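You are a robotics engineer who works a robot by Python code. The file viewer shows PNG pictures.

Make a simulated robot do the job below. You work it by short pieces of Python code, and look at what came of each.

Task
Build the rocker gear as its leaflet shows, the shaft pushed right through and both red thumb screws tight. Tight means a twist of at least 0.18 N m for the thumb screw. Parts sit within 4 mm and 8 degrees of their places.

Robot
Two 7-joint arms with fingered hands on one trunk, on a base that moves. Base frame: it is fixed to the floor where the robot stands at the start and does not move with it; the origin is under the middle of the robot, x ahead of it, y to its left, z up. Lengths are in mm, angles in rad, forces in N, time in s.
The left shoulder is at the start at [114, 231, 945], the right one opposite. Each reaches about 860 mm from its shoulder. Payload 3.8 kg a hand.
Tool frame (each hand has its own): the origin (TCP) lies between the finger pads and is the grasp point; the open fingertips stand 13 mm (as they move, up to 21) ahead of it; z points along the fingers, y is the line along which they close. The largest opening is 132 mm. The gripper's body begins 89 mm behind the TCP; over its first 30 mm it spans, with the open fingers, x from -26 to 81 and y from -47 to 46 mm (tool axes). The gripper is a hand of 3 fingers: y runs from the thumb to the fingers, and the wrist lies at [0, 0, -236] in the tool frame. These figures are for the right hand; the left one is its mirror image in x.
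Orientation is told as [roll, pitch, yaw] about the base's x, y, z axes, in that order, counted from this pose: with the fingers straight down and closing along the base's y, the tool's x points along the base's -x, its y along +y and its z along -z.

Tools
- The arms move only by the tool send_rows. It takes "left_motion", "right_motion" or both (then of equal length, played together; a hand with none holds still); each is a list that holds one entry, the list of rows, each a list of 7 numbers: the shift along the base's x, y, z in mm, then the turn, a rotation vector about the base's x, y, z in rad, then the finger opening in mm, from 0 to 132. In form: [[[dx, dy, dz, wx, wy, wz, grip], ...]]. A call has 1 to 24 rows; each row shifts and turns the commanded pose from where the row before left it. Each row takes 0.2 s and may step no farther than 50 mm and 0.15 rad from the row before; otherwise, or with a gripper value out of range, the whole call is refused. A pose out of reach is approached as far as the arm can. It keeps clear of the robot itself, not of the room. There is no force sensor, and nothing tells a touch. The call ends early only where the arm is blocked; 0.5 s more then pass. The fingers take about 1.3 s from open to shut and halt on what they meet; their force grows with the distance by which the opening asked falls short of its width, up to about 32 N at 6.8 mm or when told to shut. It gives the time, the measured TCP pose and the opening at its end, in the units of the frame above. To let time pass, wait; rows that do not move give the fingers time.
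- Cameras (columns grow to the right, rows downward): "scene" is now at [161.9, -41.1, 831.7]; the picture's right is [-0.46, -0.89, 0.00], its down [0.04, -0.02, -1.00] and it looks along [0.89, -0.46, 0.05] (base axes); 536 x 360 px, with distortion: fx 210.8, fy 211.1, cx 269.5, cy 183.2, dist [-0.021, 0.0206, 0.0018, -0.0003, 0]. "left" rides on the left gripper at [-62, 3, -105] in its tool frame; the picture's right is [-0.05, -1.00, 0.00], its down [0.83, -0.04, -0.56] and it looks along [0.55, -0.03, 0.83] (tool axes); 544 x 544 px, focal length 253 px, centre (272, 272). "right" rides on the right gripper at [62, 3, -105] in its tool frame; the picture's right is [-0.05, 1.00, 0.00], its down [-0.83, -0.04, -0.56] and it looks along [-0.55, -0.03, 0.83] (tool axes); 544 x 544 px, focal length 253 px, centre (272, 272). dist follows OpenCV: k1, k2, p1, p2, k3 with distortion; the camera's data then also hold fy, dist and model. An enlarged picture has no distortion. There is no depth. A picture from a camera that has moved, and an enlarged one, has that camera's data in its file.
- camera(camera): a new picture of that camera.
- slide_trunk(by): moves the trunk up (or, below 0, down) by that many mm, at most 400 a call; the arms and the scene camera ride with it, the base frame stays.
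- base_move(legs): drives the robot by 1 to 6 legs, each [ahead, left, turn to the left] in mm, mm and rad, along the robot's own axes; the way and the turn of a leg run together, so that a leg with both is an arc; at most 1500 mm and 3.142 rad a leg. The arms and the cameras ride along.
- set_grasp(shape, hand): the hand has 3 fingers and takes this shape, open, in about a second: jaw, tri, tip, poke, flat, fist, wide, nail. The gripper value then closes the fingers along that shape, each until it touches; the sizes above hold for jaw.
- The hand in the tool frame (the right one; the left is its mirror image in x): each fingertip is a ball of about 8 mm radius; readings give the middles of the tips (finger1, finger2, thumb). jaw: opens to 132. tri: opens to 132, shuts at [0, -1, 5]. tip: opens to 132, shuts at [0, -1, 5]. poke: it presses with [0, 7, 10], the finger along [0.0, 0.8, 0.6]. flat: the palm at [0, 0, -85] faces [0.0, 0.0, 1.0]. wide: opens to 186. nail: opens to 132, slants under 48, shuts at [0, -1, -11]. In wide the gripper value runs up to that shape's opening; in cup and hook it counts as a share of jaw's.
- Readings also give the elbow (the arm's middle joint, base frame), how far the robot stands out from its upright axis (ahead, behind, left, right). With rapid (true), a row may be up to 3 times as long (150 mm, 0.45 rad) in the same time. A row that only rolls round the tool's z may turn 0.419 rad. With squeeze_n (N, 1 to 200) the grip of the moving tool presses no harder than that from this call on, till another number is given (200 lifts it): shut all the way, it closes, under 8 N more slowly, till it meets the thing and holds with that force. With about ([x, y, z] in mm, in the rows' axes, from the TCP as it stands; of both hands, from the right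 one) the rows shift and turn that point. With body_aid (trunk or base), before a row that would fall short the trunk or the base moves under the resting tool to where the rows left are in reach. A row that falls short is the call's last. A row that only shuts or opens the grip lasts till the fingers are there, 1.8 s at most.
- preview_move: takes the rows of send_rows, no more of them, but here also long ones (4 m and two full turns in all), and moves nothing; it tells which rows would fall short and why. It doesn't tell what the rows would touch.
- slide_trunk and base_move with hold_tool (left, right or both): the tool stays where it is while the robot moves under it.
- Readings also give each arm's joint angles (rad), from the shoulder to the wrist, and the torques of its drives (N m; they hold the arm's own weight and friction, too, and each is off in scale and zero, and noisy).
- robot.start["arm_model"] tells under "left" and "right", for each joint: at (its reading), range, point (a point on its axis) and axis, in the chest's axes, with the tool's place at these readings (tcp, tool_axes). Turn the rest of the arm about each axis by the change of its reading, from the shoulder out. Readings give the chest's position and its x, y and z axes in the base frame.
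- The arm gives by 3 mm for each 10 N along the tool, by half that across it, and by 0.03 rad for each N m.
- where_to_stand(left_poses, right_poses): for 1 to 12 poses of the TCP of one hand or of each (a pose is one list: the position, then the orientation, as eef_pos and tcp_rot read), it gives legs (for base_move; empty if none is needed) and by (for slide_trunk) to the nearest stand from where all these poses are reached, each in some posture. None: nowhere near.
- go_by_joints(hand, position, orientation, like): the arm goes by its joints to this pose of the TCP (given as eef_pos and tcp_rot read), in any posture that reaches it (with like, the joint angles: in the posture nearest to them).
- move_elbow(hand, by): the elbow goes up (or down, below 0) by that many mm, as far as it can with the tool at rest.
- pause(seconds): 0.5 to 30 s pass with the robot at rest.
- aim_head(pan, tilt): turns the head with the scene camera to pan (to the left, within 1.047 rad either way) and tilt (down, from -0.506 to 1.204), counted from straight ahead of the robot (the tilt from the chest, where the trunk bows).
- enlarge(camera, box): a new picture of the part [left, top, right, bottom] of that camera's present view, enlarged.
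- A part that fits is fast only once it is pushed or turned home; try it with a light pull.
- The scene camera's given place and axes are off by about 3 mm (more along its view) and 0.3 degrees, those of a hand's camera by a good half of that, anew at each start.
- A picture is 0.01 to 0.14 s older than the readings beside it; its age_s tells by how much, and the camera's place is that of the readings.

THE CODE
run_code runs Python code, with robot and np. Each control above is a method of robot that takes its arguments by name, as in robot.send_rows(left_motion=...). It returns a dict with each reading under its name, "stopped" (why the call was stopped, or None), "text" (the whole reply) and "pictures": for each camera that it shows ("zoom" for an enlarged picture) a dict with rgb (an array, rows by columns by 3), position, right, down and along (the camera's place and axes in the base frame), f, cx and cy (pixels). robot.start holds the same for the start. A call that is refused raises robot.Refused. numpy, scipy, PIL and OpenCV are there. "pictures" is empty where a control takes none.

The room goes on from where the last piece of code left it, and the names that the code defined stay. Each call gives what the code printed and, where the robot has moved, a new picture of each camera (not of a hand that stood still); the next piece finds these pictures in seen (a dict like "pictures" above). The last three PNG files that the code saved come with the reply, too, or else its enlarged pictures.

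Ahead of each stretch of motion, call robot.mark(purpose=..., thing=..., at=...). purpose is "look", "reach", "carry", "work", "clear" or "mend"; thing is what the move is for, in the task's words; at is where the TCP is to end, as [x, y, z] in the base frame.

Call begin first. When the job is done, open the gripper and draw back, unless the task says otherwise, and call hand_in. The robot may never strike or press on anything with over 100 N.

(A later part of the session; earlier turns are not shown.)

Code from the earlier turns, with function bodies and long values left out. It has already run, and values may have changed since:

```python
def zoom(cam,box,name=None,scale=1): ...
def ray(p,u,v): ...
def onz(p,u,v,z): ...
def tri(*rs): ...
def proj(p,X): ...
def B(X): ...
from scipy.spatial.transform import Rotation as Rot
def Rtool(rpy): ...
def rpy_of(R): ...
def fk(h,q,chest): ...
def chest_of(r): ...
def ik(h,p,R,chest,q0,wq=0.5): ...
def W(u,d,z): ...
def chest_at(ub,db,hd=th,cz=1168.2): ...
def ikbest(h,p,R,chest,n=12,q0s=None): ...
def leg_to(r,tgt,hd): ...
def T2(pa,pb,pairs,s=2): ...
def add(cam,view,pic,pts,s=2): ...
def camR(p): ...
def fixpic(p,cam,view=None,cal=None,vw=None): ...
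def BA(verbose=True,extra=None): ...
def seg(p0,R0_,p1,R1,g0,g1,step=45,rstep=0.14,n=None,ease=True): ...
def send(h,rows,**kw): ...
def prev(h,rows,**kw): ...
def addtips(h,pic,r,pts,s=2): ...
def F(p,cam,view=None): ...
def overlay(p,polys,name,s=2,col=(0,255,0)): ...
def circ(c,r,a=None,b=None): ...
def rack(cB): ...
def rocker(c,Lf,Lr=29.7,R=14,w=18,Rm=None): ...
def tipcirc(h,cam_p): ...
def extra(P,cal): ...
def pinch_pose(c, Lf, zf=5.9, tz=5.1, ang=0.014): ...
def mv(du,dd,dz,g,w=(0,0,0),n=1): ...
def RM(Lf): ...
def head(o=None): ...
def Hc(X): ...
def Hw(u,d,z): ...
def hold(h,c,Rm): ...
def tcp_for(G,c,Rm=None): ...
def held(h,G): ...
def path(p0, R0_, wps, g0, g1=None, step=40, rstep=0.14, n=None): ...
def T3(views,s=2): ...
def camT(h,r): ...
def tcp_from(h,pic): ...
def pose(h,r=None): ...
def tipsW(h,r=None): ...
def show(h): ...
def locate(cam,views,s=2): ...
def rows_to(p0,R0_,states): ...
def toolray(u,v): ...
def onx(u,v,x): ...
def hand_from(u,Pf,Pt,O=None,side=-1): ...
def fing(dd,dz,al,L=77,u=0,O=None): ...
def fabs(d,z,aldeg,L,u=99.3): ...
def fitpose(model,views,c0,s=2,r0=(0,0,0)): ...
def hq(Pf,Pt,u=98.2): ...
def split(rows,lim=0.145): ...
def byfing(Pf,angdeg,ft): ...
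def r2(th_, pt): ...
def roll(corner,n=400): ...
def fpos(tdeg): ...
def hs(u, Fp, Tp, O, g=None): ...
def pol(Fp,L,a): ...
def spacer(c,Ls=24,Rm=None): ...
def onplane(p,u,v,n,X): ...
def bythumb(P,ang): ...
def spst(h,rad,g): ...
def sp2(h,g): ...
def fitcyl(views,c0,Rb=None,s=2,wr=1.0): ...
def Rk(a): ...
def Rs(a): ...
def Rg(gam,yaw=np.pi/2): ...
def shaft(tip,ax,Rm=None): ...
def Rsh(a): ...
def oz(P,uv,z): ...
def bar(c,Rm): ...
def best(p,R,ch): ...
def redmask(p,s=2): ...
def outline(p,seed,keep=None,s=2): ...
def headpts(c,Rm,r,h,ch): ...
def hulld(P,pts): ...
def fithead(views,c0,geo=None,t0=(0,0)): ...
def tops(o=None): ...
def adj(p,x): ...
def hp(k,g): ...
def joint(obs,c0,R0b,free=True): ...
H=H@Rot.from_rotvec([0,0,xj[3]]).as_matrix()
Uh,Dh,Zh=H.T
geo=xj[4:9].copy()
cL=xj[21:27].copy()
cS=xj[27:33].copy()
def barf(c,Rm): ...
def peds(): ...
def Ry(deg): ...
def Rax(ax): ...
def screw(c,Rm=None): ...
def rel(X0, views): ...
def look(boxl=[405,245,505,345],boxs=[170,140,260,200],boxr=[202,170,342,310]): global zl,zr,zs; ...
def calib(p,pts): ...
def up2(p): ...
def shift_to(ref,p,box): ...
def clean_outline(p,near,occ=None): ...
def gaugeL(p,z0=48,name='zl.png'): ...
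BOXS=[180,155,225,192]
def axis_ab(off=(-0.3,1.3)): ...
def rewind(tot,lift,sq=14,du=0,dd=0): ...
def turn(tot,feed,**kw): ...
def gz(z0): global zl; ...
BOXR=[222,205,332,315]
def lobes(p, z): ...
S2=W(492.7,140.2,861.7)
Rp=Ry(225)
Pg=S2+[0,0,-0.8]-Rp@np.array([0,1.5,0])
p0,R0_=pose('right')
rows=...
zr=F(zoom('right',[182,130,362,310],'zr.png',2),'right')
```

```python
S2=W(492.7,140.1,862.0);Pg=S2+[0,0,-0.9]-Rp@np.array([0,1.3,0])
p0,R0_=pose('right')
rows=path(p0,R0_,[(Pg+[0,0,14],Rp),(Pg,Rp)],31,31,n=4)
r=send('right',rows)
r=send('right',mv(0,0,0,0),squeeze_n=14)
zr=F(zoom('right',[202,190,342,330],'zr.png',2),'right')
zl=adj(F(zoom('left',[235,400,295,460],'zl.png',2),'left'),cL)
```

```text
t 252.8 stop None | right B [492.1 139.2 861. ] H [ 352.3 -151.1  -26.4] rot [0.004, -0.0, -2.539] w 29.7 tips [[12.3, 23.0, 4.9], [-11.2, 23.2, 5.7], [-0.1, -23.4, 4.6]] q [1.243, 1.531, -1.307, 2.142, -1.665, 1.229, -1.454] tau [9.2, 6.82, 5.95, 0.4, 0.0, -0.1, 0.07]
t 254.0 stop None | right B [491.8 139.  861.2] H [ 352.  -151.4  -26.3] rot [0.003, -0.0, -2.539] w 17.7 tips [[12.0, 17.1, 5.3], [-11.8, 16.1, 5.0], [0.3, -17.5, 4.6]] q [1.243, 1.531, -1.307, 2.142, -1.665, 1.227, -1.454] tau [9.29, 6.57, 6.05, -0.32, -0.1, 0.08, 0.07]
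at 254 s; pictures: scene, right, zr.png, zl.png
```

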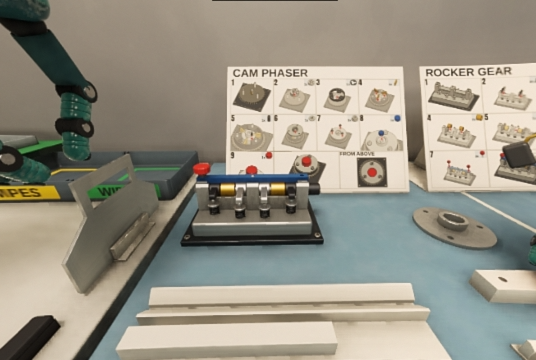

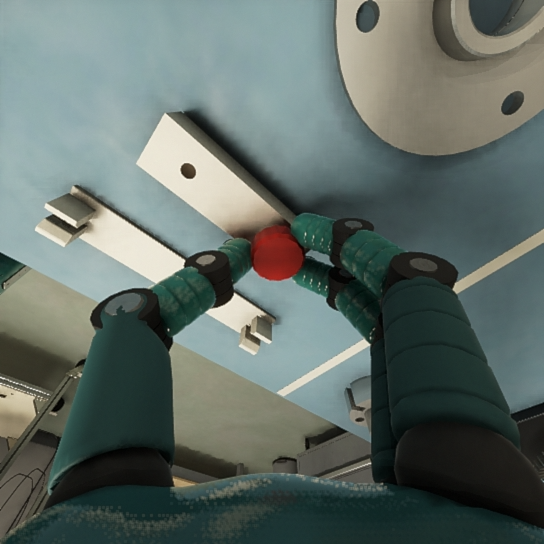

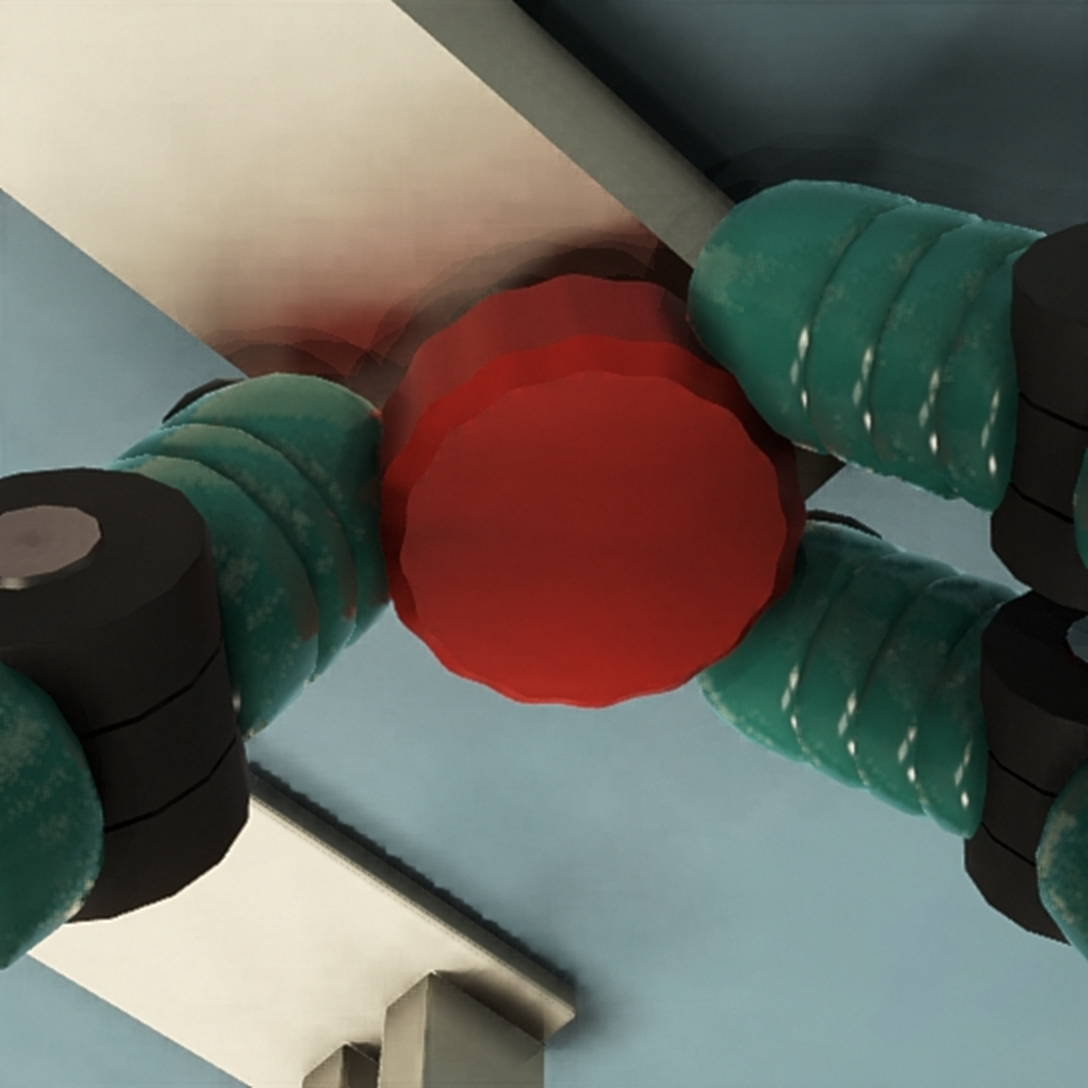

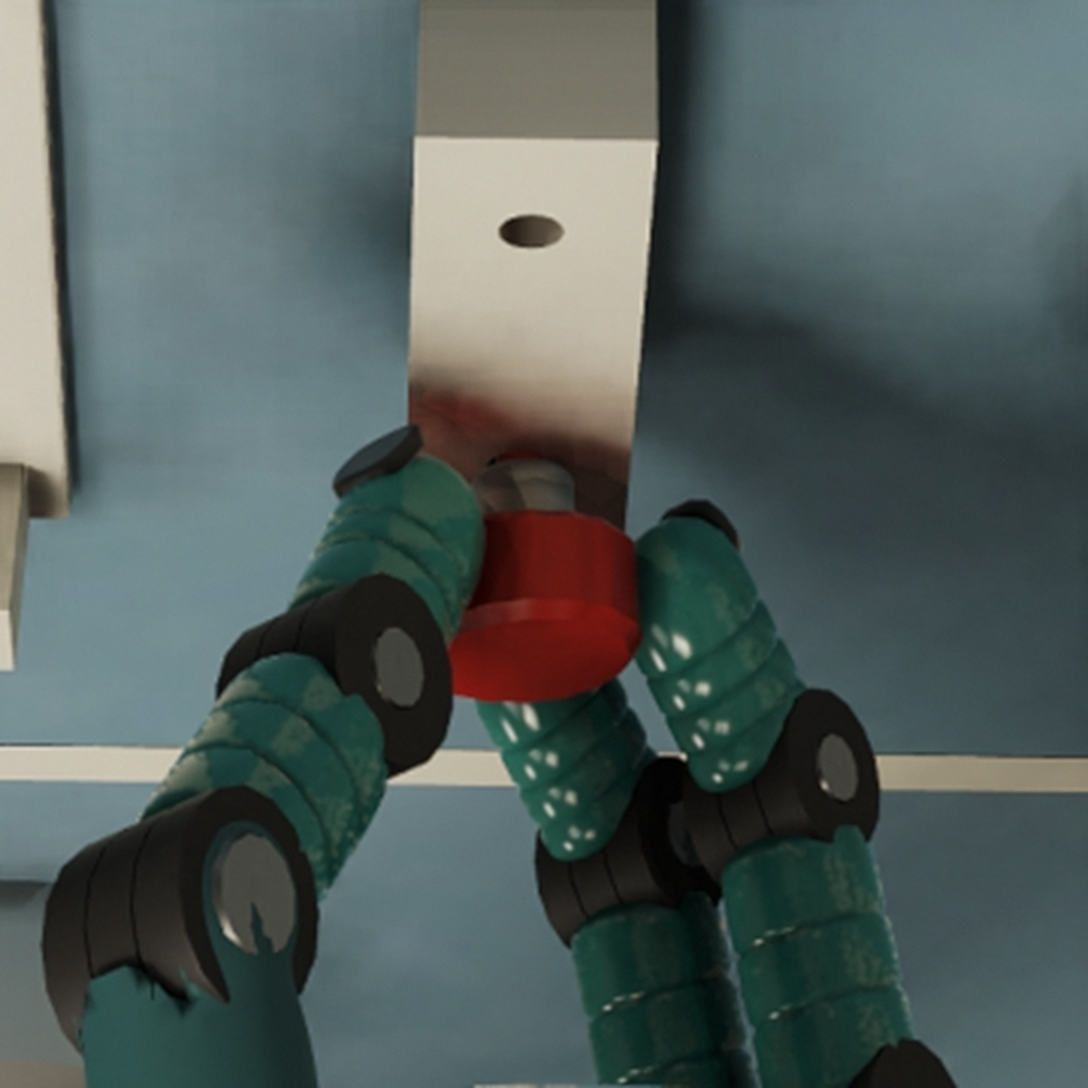

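```python
robot.mark(purpose='carry',thing='second red thumb screw',at=[float(v) for v in Hw(82,0,52)])
Ri=Ry(308);TIP=np.array([0.0,1.0,35.8]);Phov=Hw(82.2,0.4,33)-Ri@TIP
p0,R0_=pose('right')
lift=mv(0.3,0.4,4,0)+mv(0,0,10,0)+mv(0,0,16,0)
p1=p0+np.sum(np.array(lift)[:,:3],0)
rows=lift+path(p1,R0_,[(p1+[0,0,14],R0_),(W(470,155,935),Ry(234)),(W(360,215,966),Ry(268)),(Hw(97,-7,86),Ry(303)),(Phov,Ri)],0,0,step=40,rstep=0.14)
print(len(rows),max(np.linalg.norm(w[3:6]) for w in rows),max(np.linalg.norm(w[:3]) for w in rows))
r=send('right',rows)
zr=F(zoom('right',[222,190,332,300],'zr.png',2),'right')
BOXS2=[275,143,335,196]
zs=adj(F(zoom('scene',BOXS2,'zs.png',2),'scene'),cS)
zl=adj(F(zoom('left',[330,300,470,440],'zl.png',2),'left'),cL)
```

```text
16 0.12963958110708113 33.29545205658452
t 257.7 stop None | right B [220.6 290.1 957.7] H [83.   3.6 70.3] rot [-0.004, -0.005, -1.094] w 18.0 tips [[12.0, 17.1, 5.3], [-11.8, 16.1, 5.0], [0.3, -17.5, 4.6]] q [1.696, 0.66, -1.264, 1.415, -1.548, 1.583, -2.714] tau [16.98, 4.62, 6.71, -0.14, 0.03, -0.08, 0.11]
at 258 s; pictures: scene, right, zr.png, zs.png, zl.png
```

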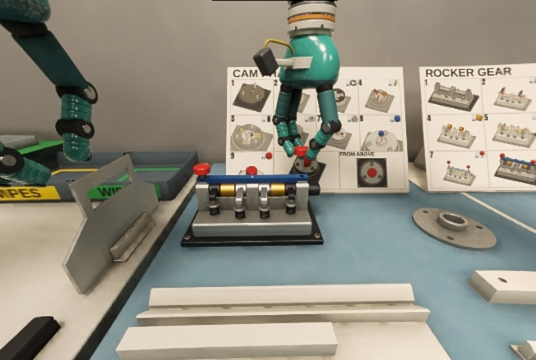

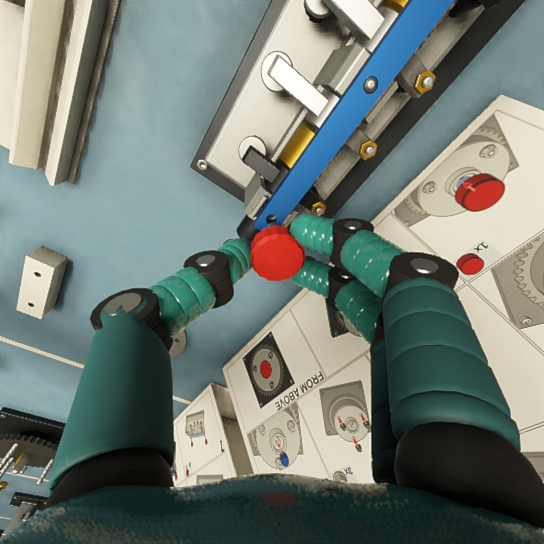

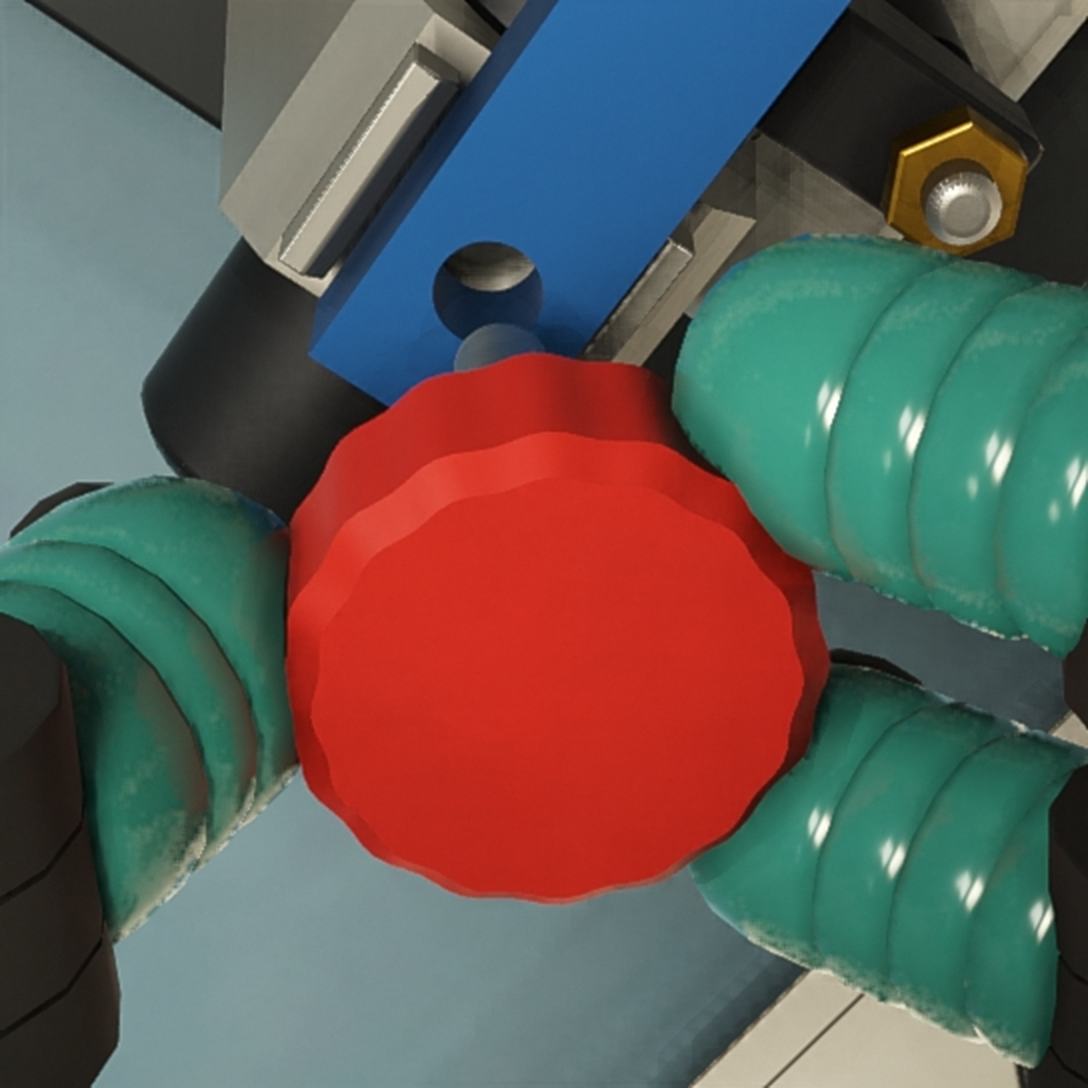

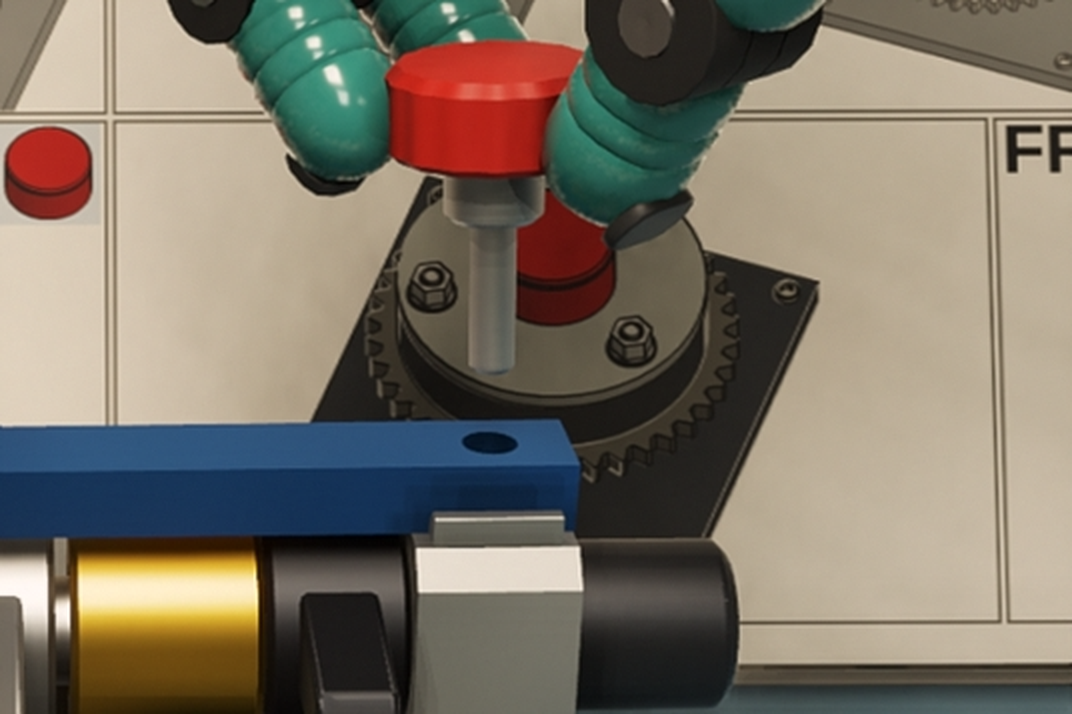

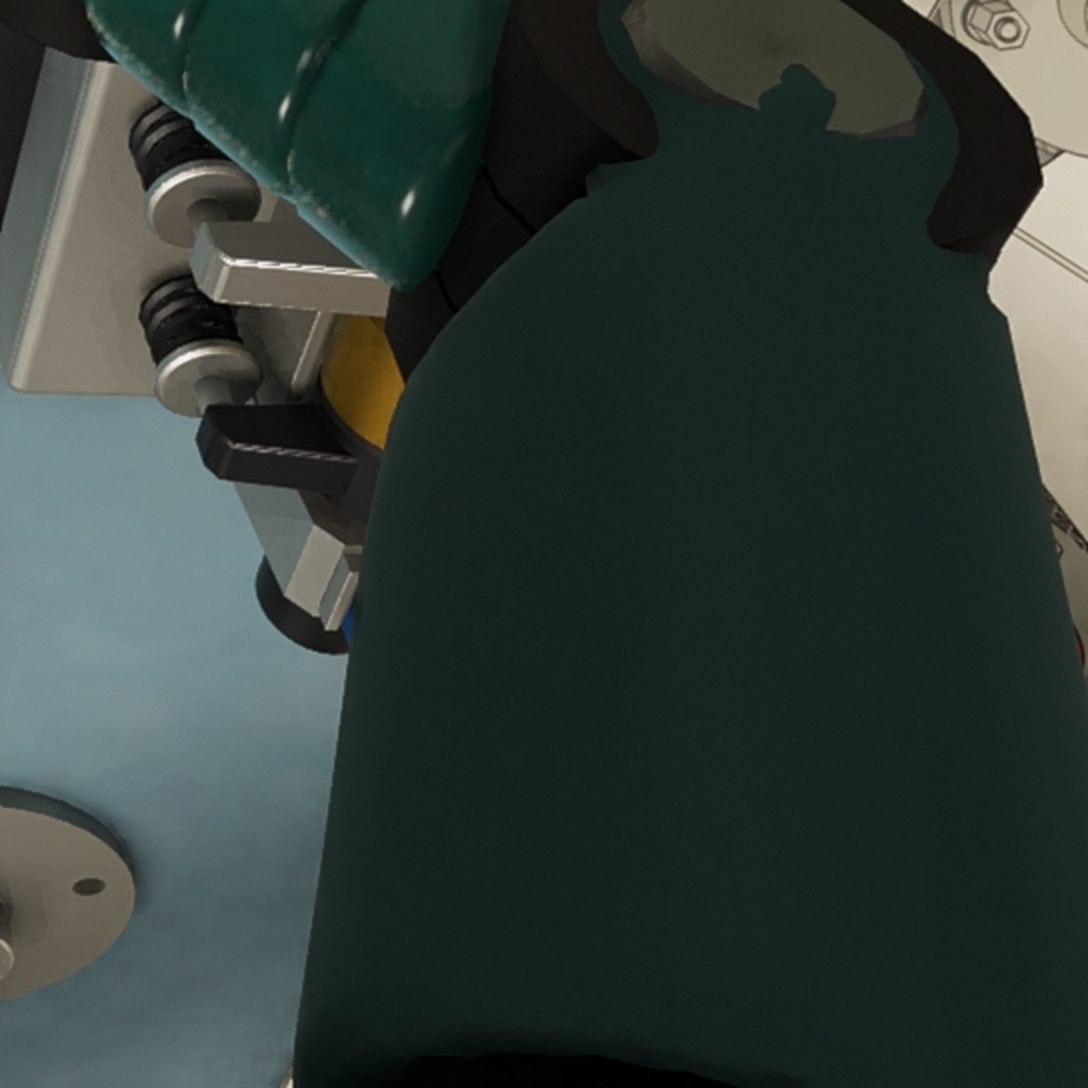

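```python
X0=Hw(82.2,0.45,26.3)
dt=rel(X0,[(zr,(488,292),(499,365)),(zs,(490,443),(492,366))])
dtop=rel(X0,[(zr,(488,292),(558,688)),(zs,(490,443),(497,64))])
ax=(dtop-dt);print(np.linalg.norm(ax),np.degrees(ax[:2]/ax[2]))
p,R=pose('right');print(R.T@H@ax, Hc(p))
```

```text
rel [-0.15  0.94  9.96] res [ 0.05 -0.07  0.09 -0.03]
rel [-1.9   3.48 47.24] res [-0.13  0.2  -0.27  0.11]
37.41357091739273 [-2.68  3.9 ]
[ -0.35   2.91 -37.3 ] [82.97  3.61 70.25]
at 258 s; pictures: none, as the robot has not moved
```

```python
a=H@(ax/np.linalg.norm(ax));wv=np.cross(a,Zh)
abt=[float(v) for v in R@np.array([0.3,-0.8,35.8])]
r=send('right',mv(0.05,-1.1,-7.3,0,w=wv,n=2),about=abt)
zr=F(zoom('right',[222,190,332,300],'zr.png',2),'right')
zs=adj(F(zoom('scene',BOXS2,'zs.png',2),'scene'),cS)
```

```text
t 258.3 stop None | right B [221.1 285.1 949. ] H [83.4 -1.4 61.6] rot [0.079, -0.009, -1.094] w 18.0 tips [[12.0, 17.1, 5.3], [-11.8, 16.1, 5.0], [0.3, -17.5, 4.6]] q [1.658, 0.719, -1.257, 1.539, -1.606, 1.503, -2.656] tau [17.34, 4.15, 7.02, -0.21, 0.09, -0.14, 0.07]
at 258 s; pictures: scene, right, zr.png, zs.png
```

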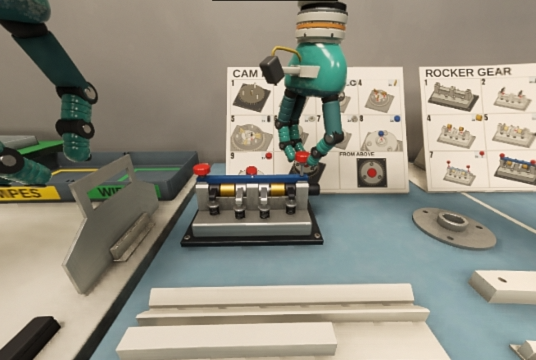

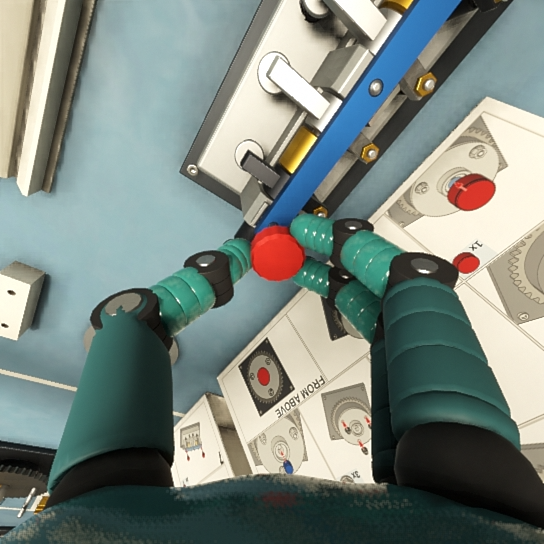

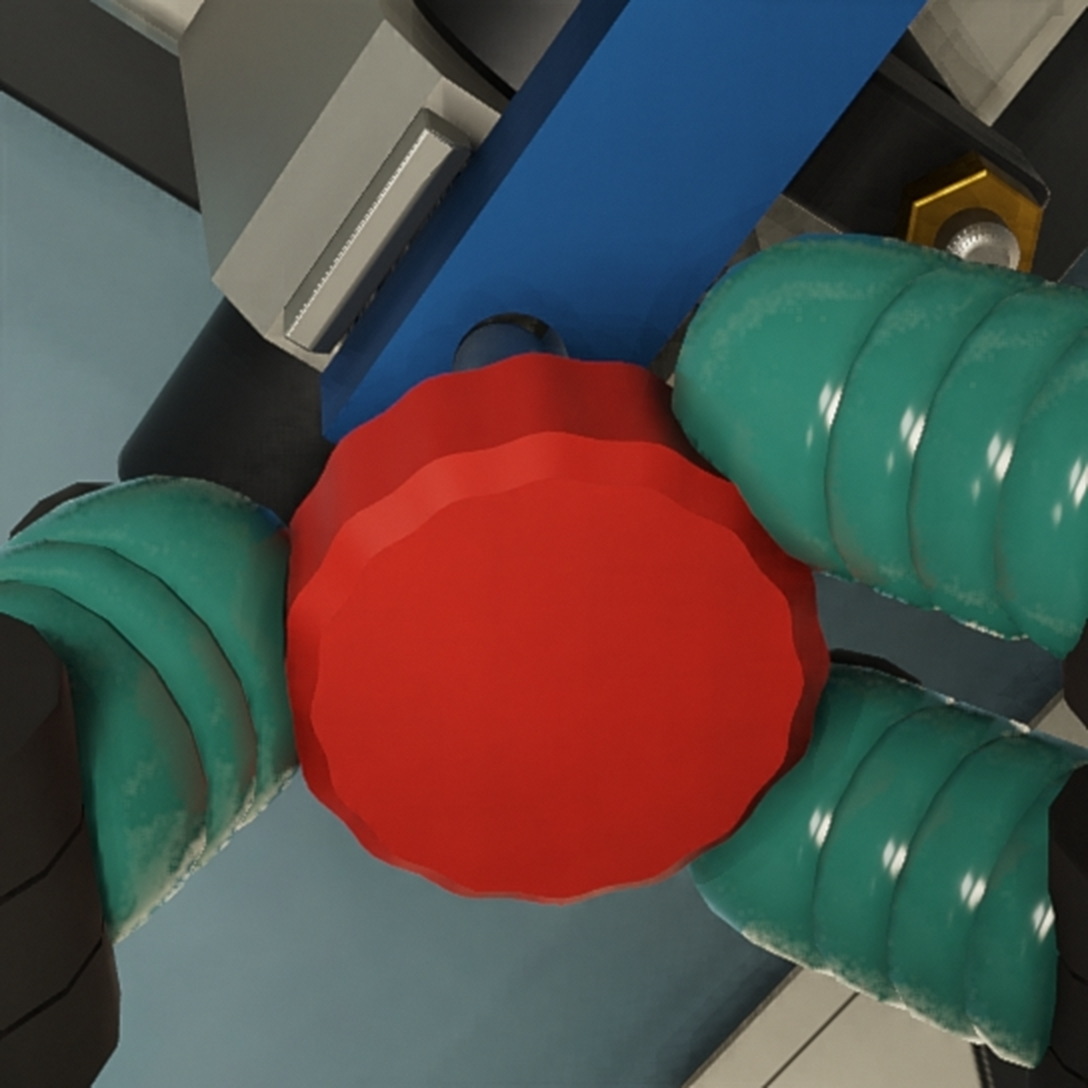

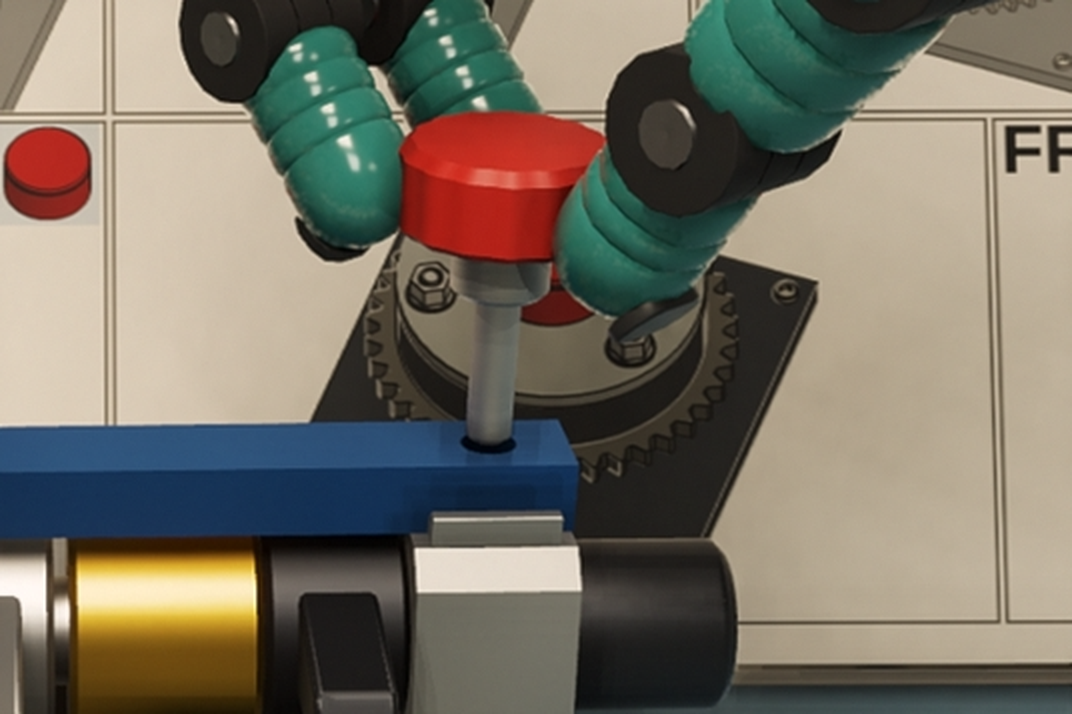

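```python
dt=rel(X0,[(zr,(511,367),(499,365)),(zs,(488,444),(490,437))])
dtop=rel(X0,[(zr,(511,367),(558,688)),(zs,(488,444),(509,140))])
ax=(dtop-dt);print(np.linalg.norm(ax),np.degrees(ax[:2]/ax[2]))
```

```text
rel [-0.1  -1.13  1.42] res [-0.05  0.07 -0.08  0.02]
rel [-0.65 -1.56 39.62] res [-0.19  0.3  -0.39  0.15]
38.20471972060304 [-0.83 -0.65]
at 258 s; pictures: none, as the robot has not moved
```

```python
r=send('right',mv(0,1.0,-0.3,0)+mv(0,0,-3,0)+mv(0,0,-5,0)+mv(0,0,-5,0)+mv(0,0,-3.3,0))
zr=F(zoom('right',[222,190,332,300],'zr.png',2),'right')
BOXS2=[277,150,332,196]
zs=adj(F(zoom('scene',BOXS2,'zs.png',2),'scene'),cS)
```

```text
t 259.6 stop None | right B [221.3 285.3 933.4] H [83.7 -1.2 46. ] rot [0.076, -0.01, -1.092] w 18.0 tips [[12.0, 17.1, 5.3], [-11.8, 16.1, 5.0], [0.3, -17.5, 4.6]] q [1.634, 0.71, -1.271, 1.536, -1.628, 1.478, -2.656] tau [15.55, 3.8, 6.22, 0.17, 0.39, 0.08, 0.06]
at 260 s; pictures: scene, right, zr.png, zs.png
```

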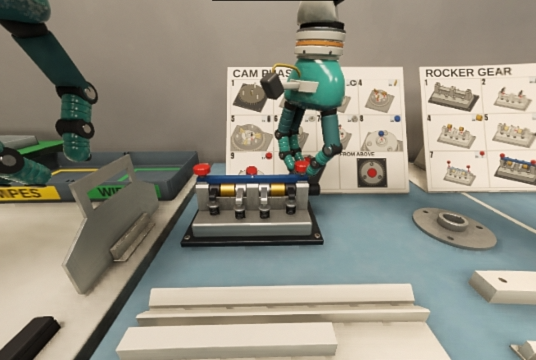

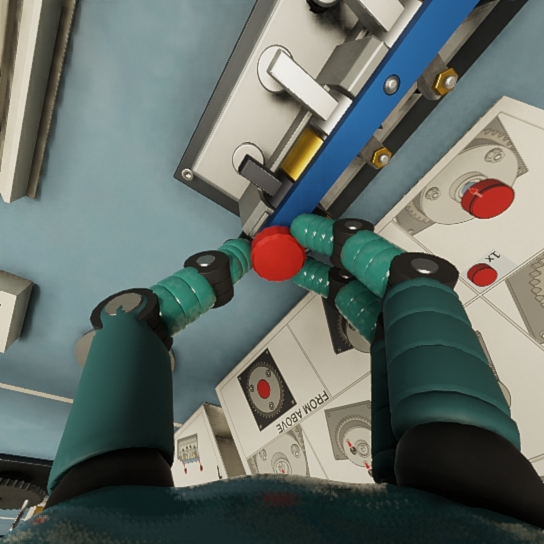

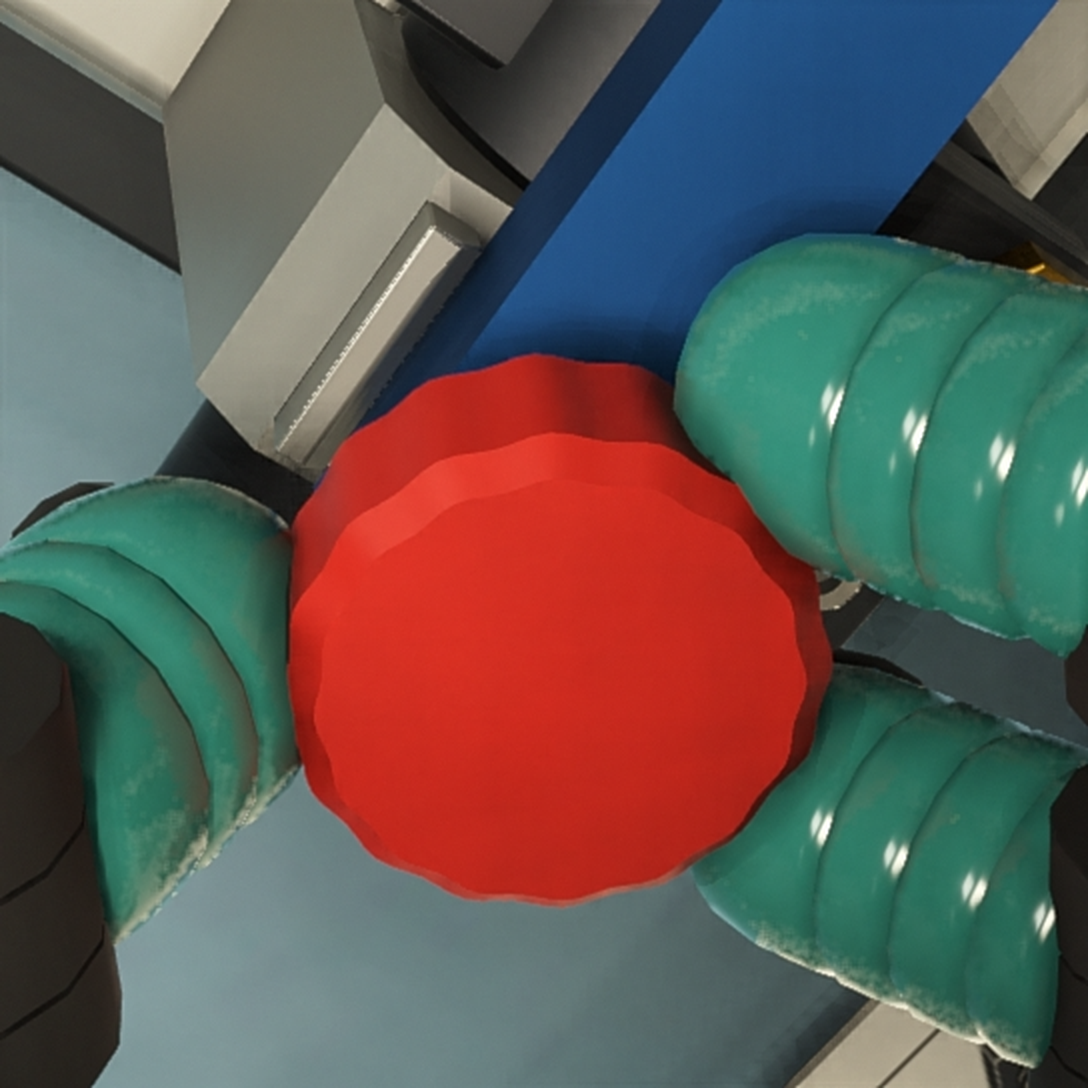

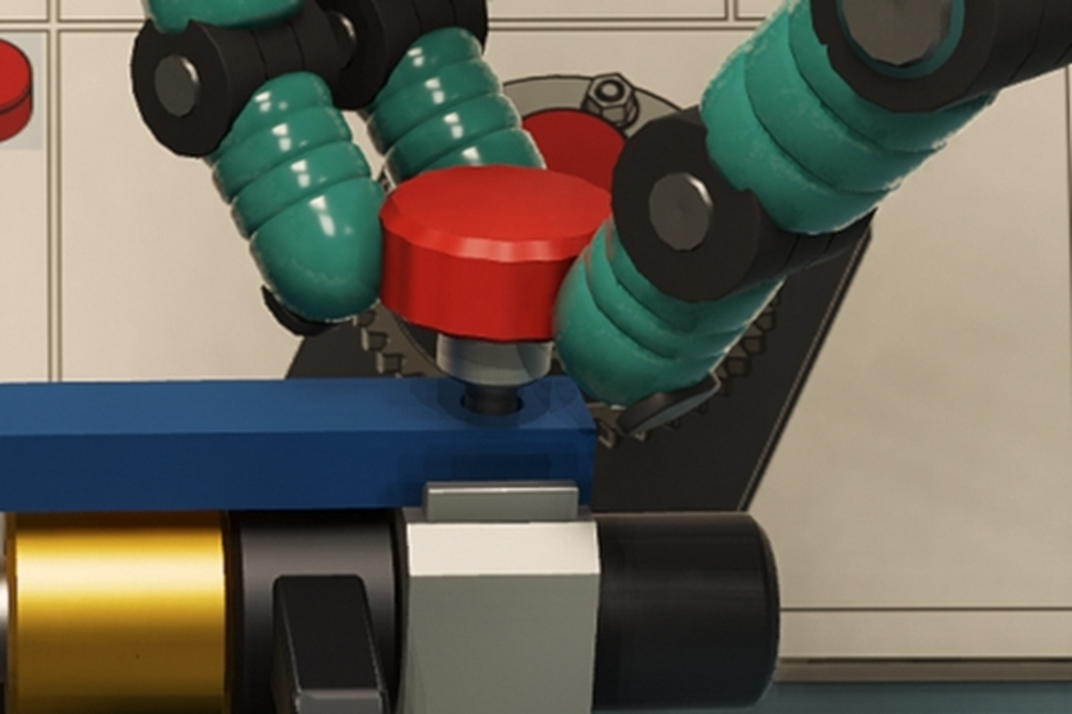

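```python
robot.mark(purpose='work',thing='second red thumb screw',at=[float(v) for v in Hw(82,0,44)])
p,R=pose('right');Rt=Rtool([0,0,rpy_of(R)[2]]);wl=Rot.from_matrix(Rt@R.T).as_rotvec()
sh=Rt@np.array([0.4,0.4,0])+np.array([0,0,0.6])
r=send('right',[[0,0,0,0,0,0,28],[*map(float,sh/2),*map(float,wl/2),28],[*map(float,sh/2),*map(float,wl/2),28],[0,0,0,0,0,0,0]],about=[float(v) for v in R@np.array([0.1,1.8,4.5])],squeeze_n=14)
zr0=F(zoom('right',BOXR,'zr0.png',2),'right')
zs=adj(F(zoom('scene',BOXS2,'zs.png',2),'scene'),cS);print(r["right joints allow a turn about the tool's z of"])
```

```text
t 262.3 stop None | right B [220.1 285.9 933.8] H [82.5 -0.5 46.4] rot [0.009, 0.006, -1.094] w 19.4 tips [[12.4, 15.6, 4.6], [-12.4, 17.0, 4.9], [0.5, -16.3, 3.9]] q [1.653, 0.667, -1.276, 1.447, -1.58, 1.534, -2.7] tau [17.24, 4.81, 6.93, 0.12, 0.19, 0.22, 0.07]
[5.585, -0.175]
at 262 s; pictures: scene, right, zr0.png, zs.png
```

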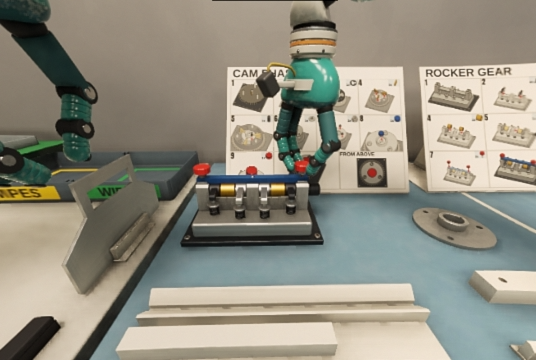

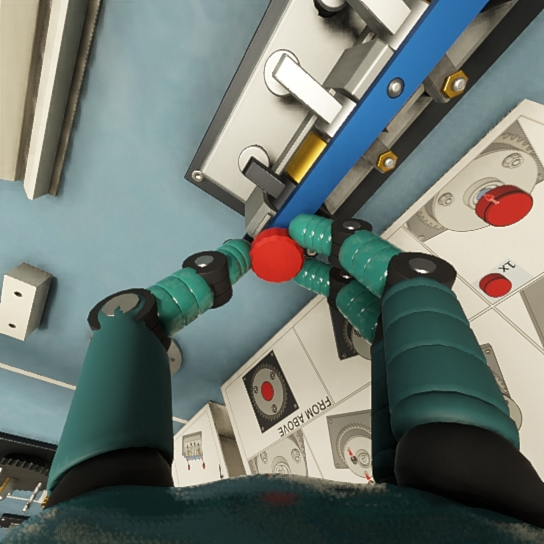

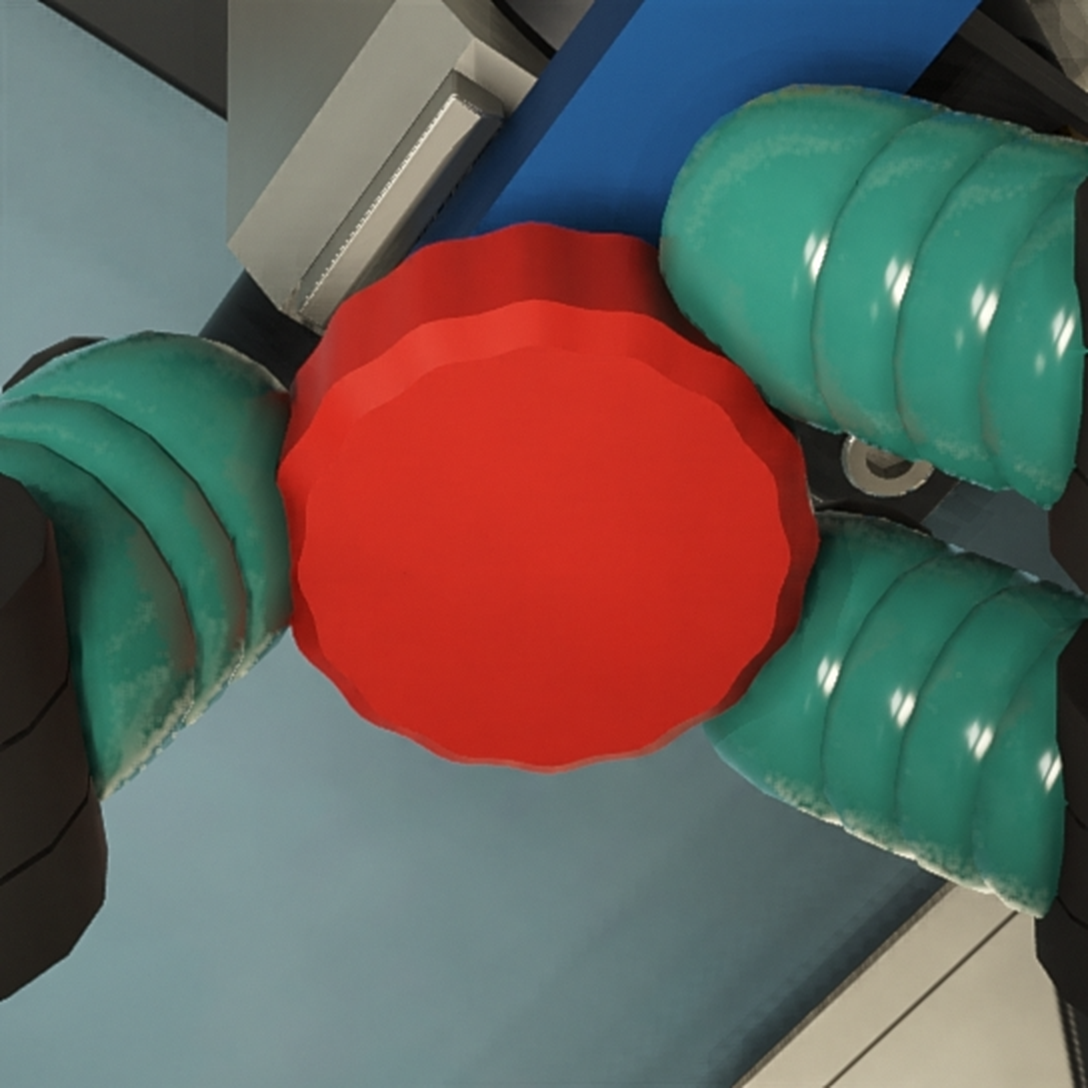

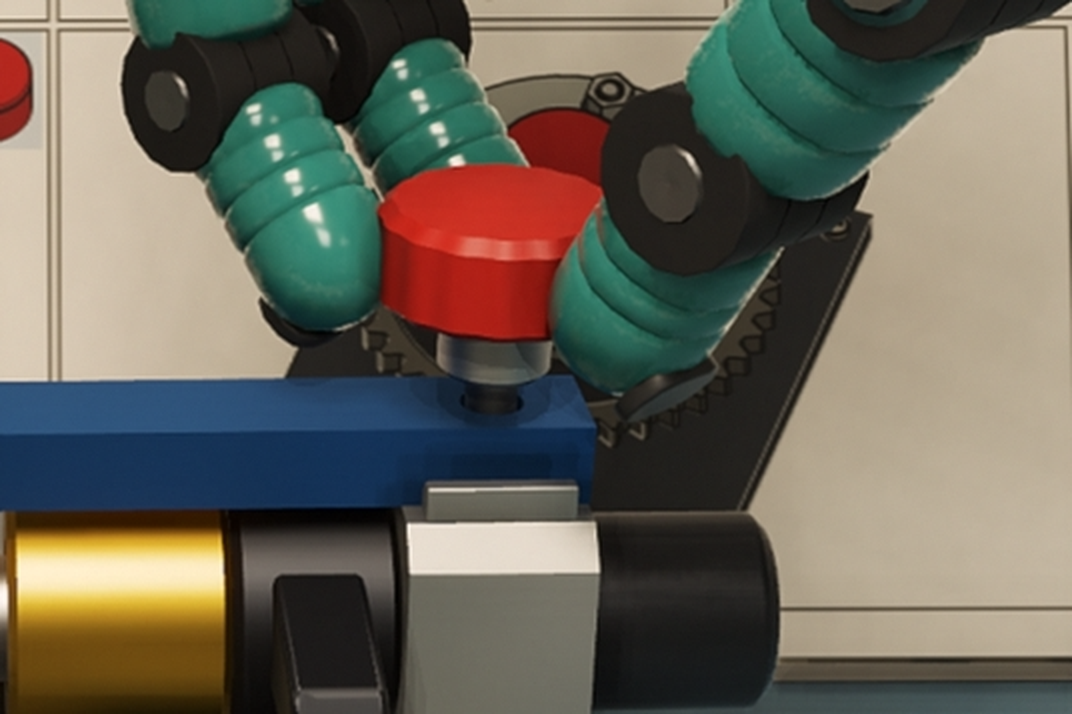

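```python
def gaugeS(p,uc):
    im=up2(p).astype(float);m=redmask(p)
    e=proj(p,Hw(uc,-geo[0],17.3))[0]*2
    col=im[int(e[1])-25:int(e[1])+25,int(e[0])-40:int(e[0])+40].mean((1,2));g=np.gradient(col);k=np.argmax(g)
    w=g[k-2:k+3];ye=int(e[1])-25+(w*np.arange(k-2,k+3)).sum()/w.sum()+0.5
    c=proj(p,Hw(uc,-13,36))[0]*2
    rr=(im[...,0]-1.5*im[...,1])[int(c[1])-60:int(c[1])+70,int(c[0])-25:int(c[0])+25].mean(1);g=-np.gradient(rr);k=np.argmax(g[30:])+30
    w=g[k-3:k+4];yh=int(c[1])-60+(w*np.arange(k-3,k+4)).sum()/w.sum()+0.5
    zz=np.linspace(30,44,29);yy=[proj(p,Hw(uc,-12.9,z))[0][1]*2-e[1] for z in zz]
    z=np.interp(yh-ye,yy[::-1],zz[::-1])+10;print('scene gauge top z',round(z,2),'px',round(yh,1),round(ye,1));return z
gaugeS(zs,82);gaugeS(adj(F(zoom('scene',BOXS),'scene'),cS),-82)
n=13;da=[0.2]+[5.3/n]*n;dz=[-1.0]+[-0.9/n]*n
r=send('right',[[0,0,dz[i],0,0,-da[i],0] for i in range(n+1)],about=axis_ab())
zr1=F(zoom('right',BOXR,'zr1.png',2),'right')
zs=adj(F(zoom('scene',BOXS2,'zs.png',2),'scene'),cS);gaugeS(zs,82)
```

```text
scene gauge top z 48.86 px 341.4 522.4
scene gauge top z 44.81 px 391.4 571.6
t 265.6 stop None | right B [221.1 286.3 930.6] H [83.4 -0.2 43.2] rot [-0.001, 0.001, -0.317] w 18.3 tips [[12.1, 15.1, 5.0], [-11.6, 16.8, 5.4], [0.4, -17.7, 2.8]] q [1.656, 0.66, -1.283, 1.435, -1.58, 1.539, 2.8] tau [15.44, 3.38, 5.73, -0.34, 0.15, 0.13, 0.12]
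scene gauge top z 48.04 px 346.4 520.0
at 266 s; pictures: scene, right, zr1.png, zs.png
```

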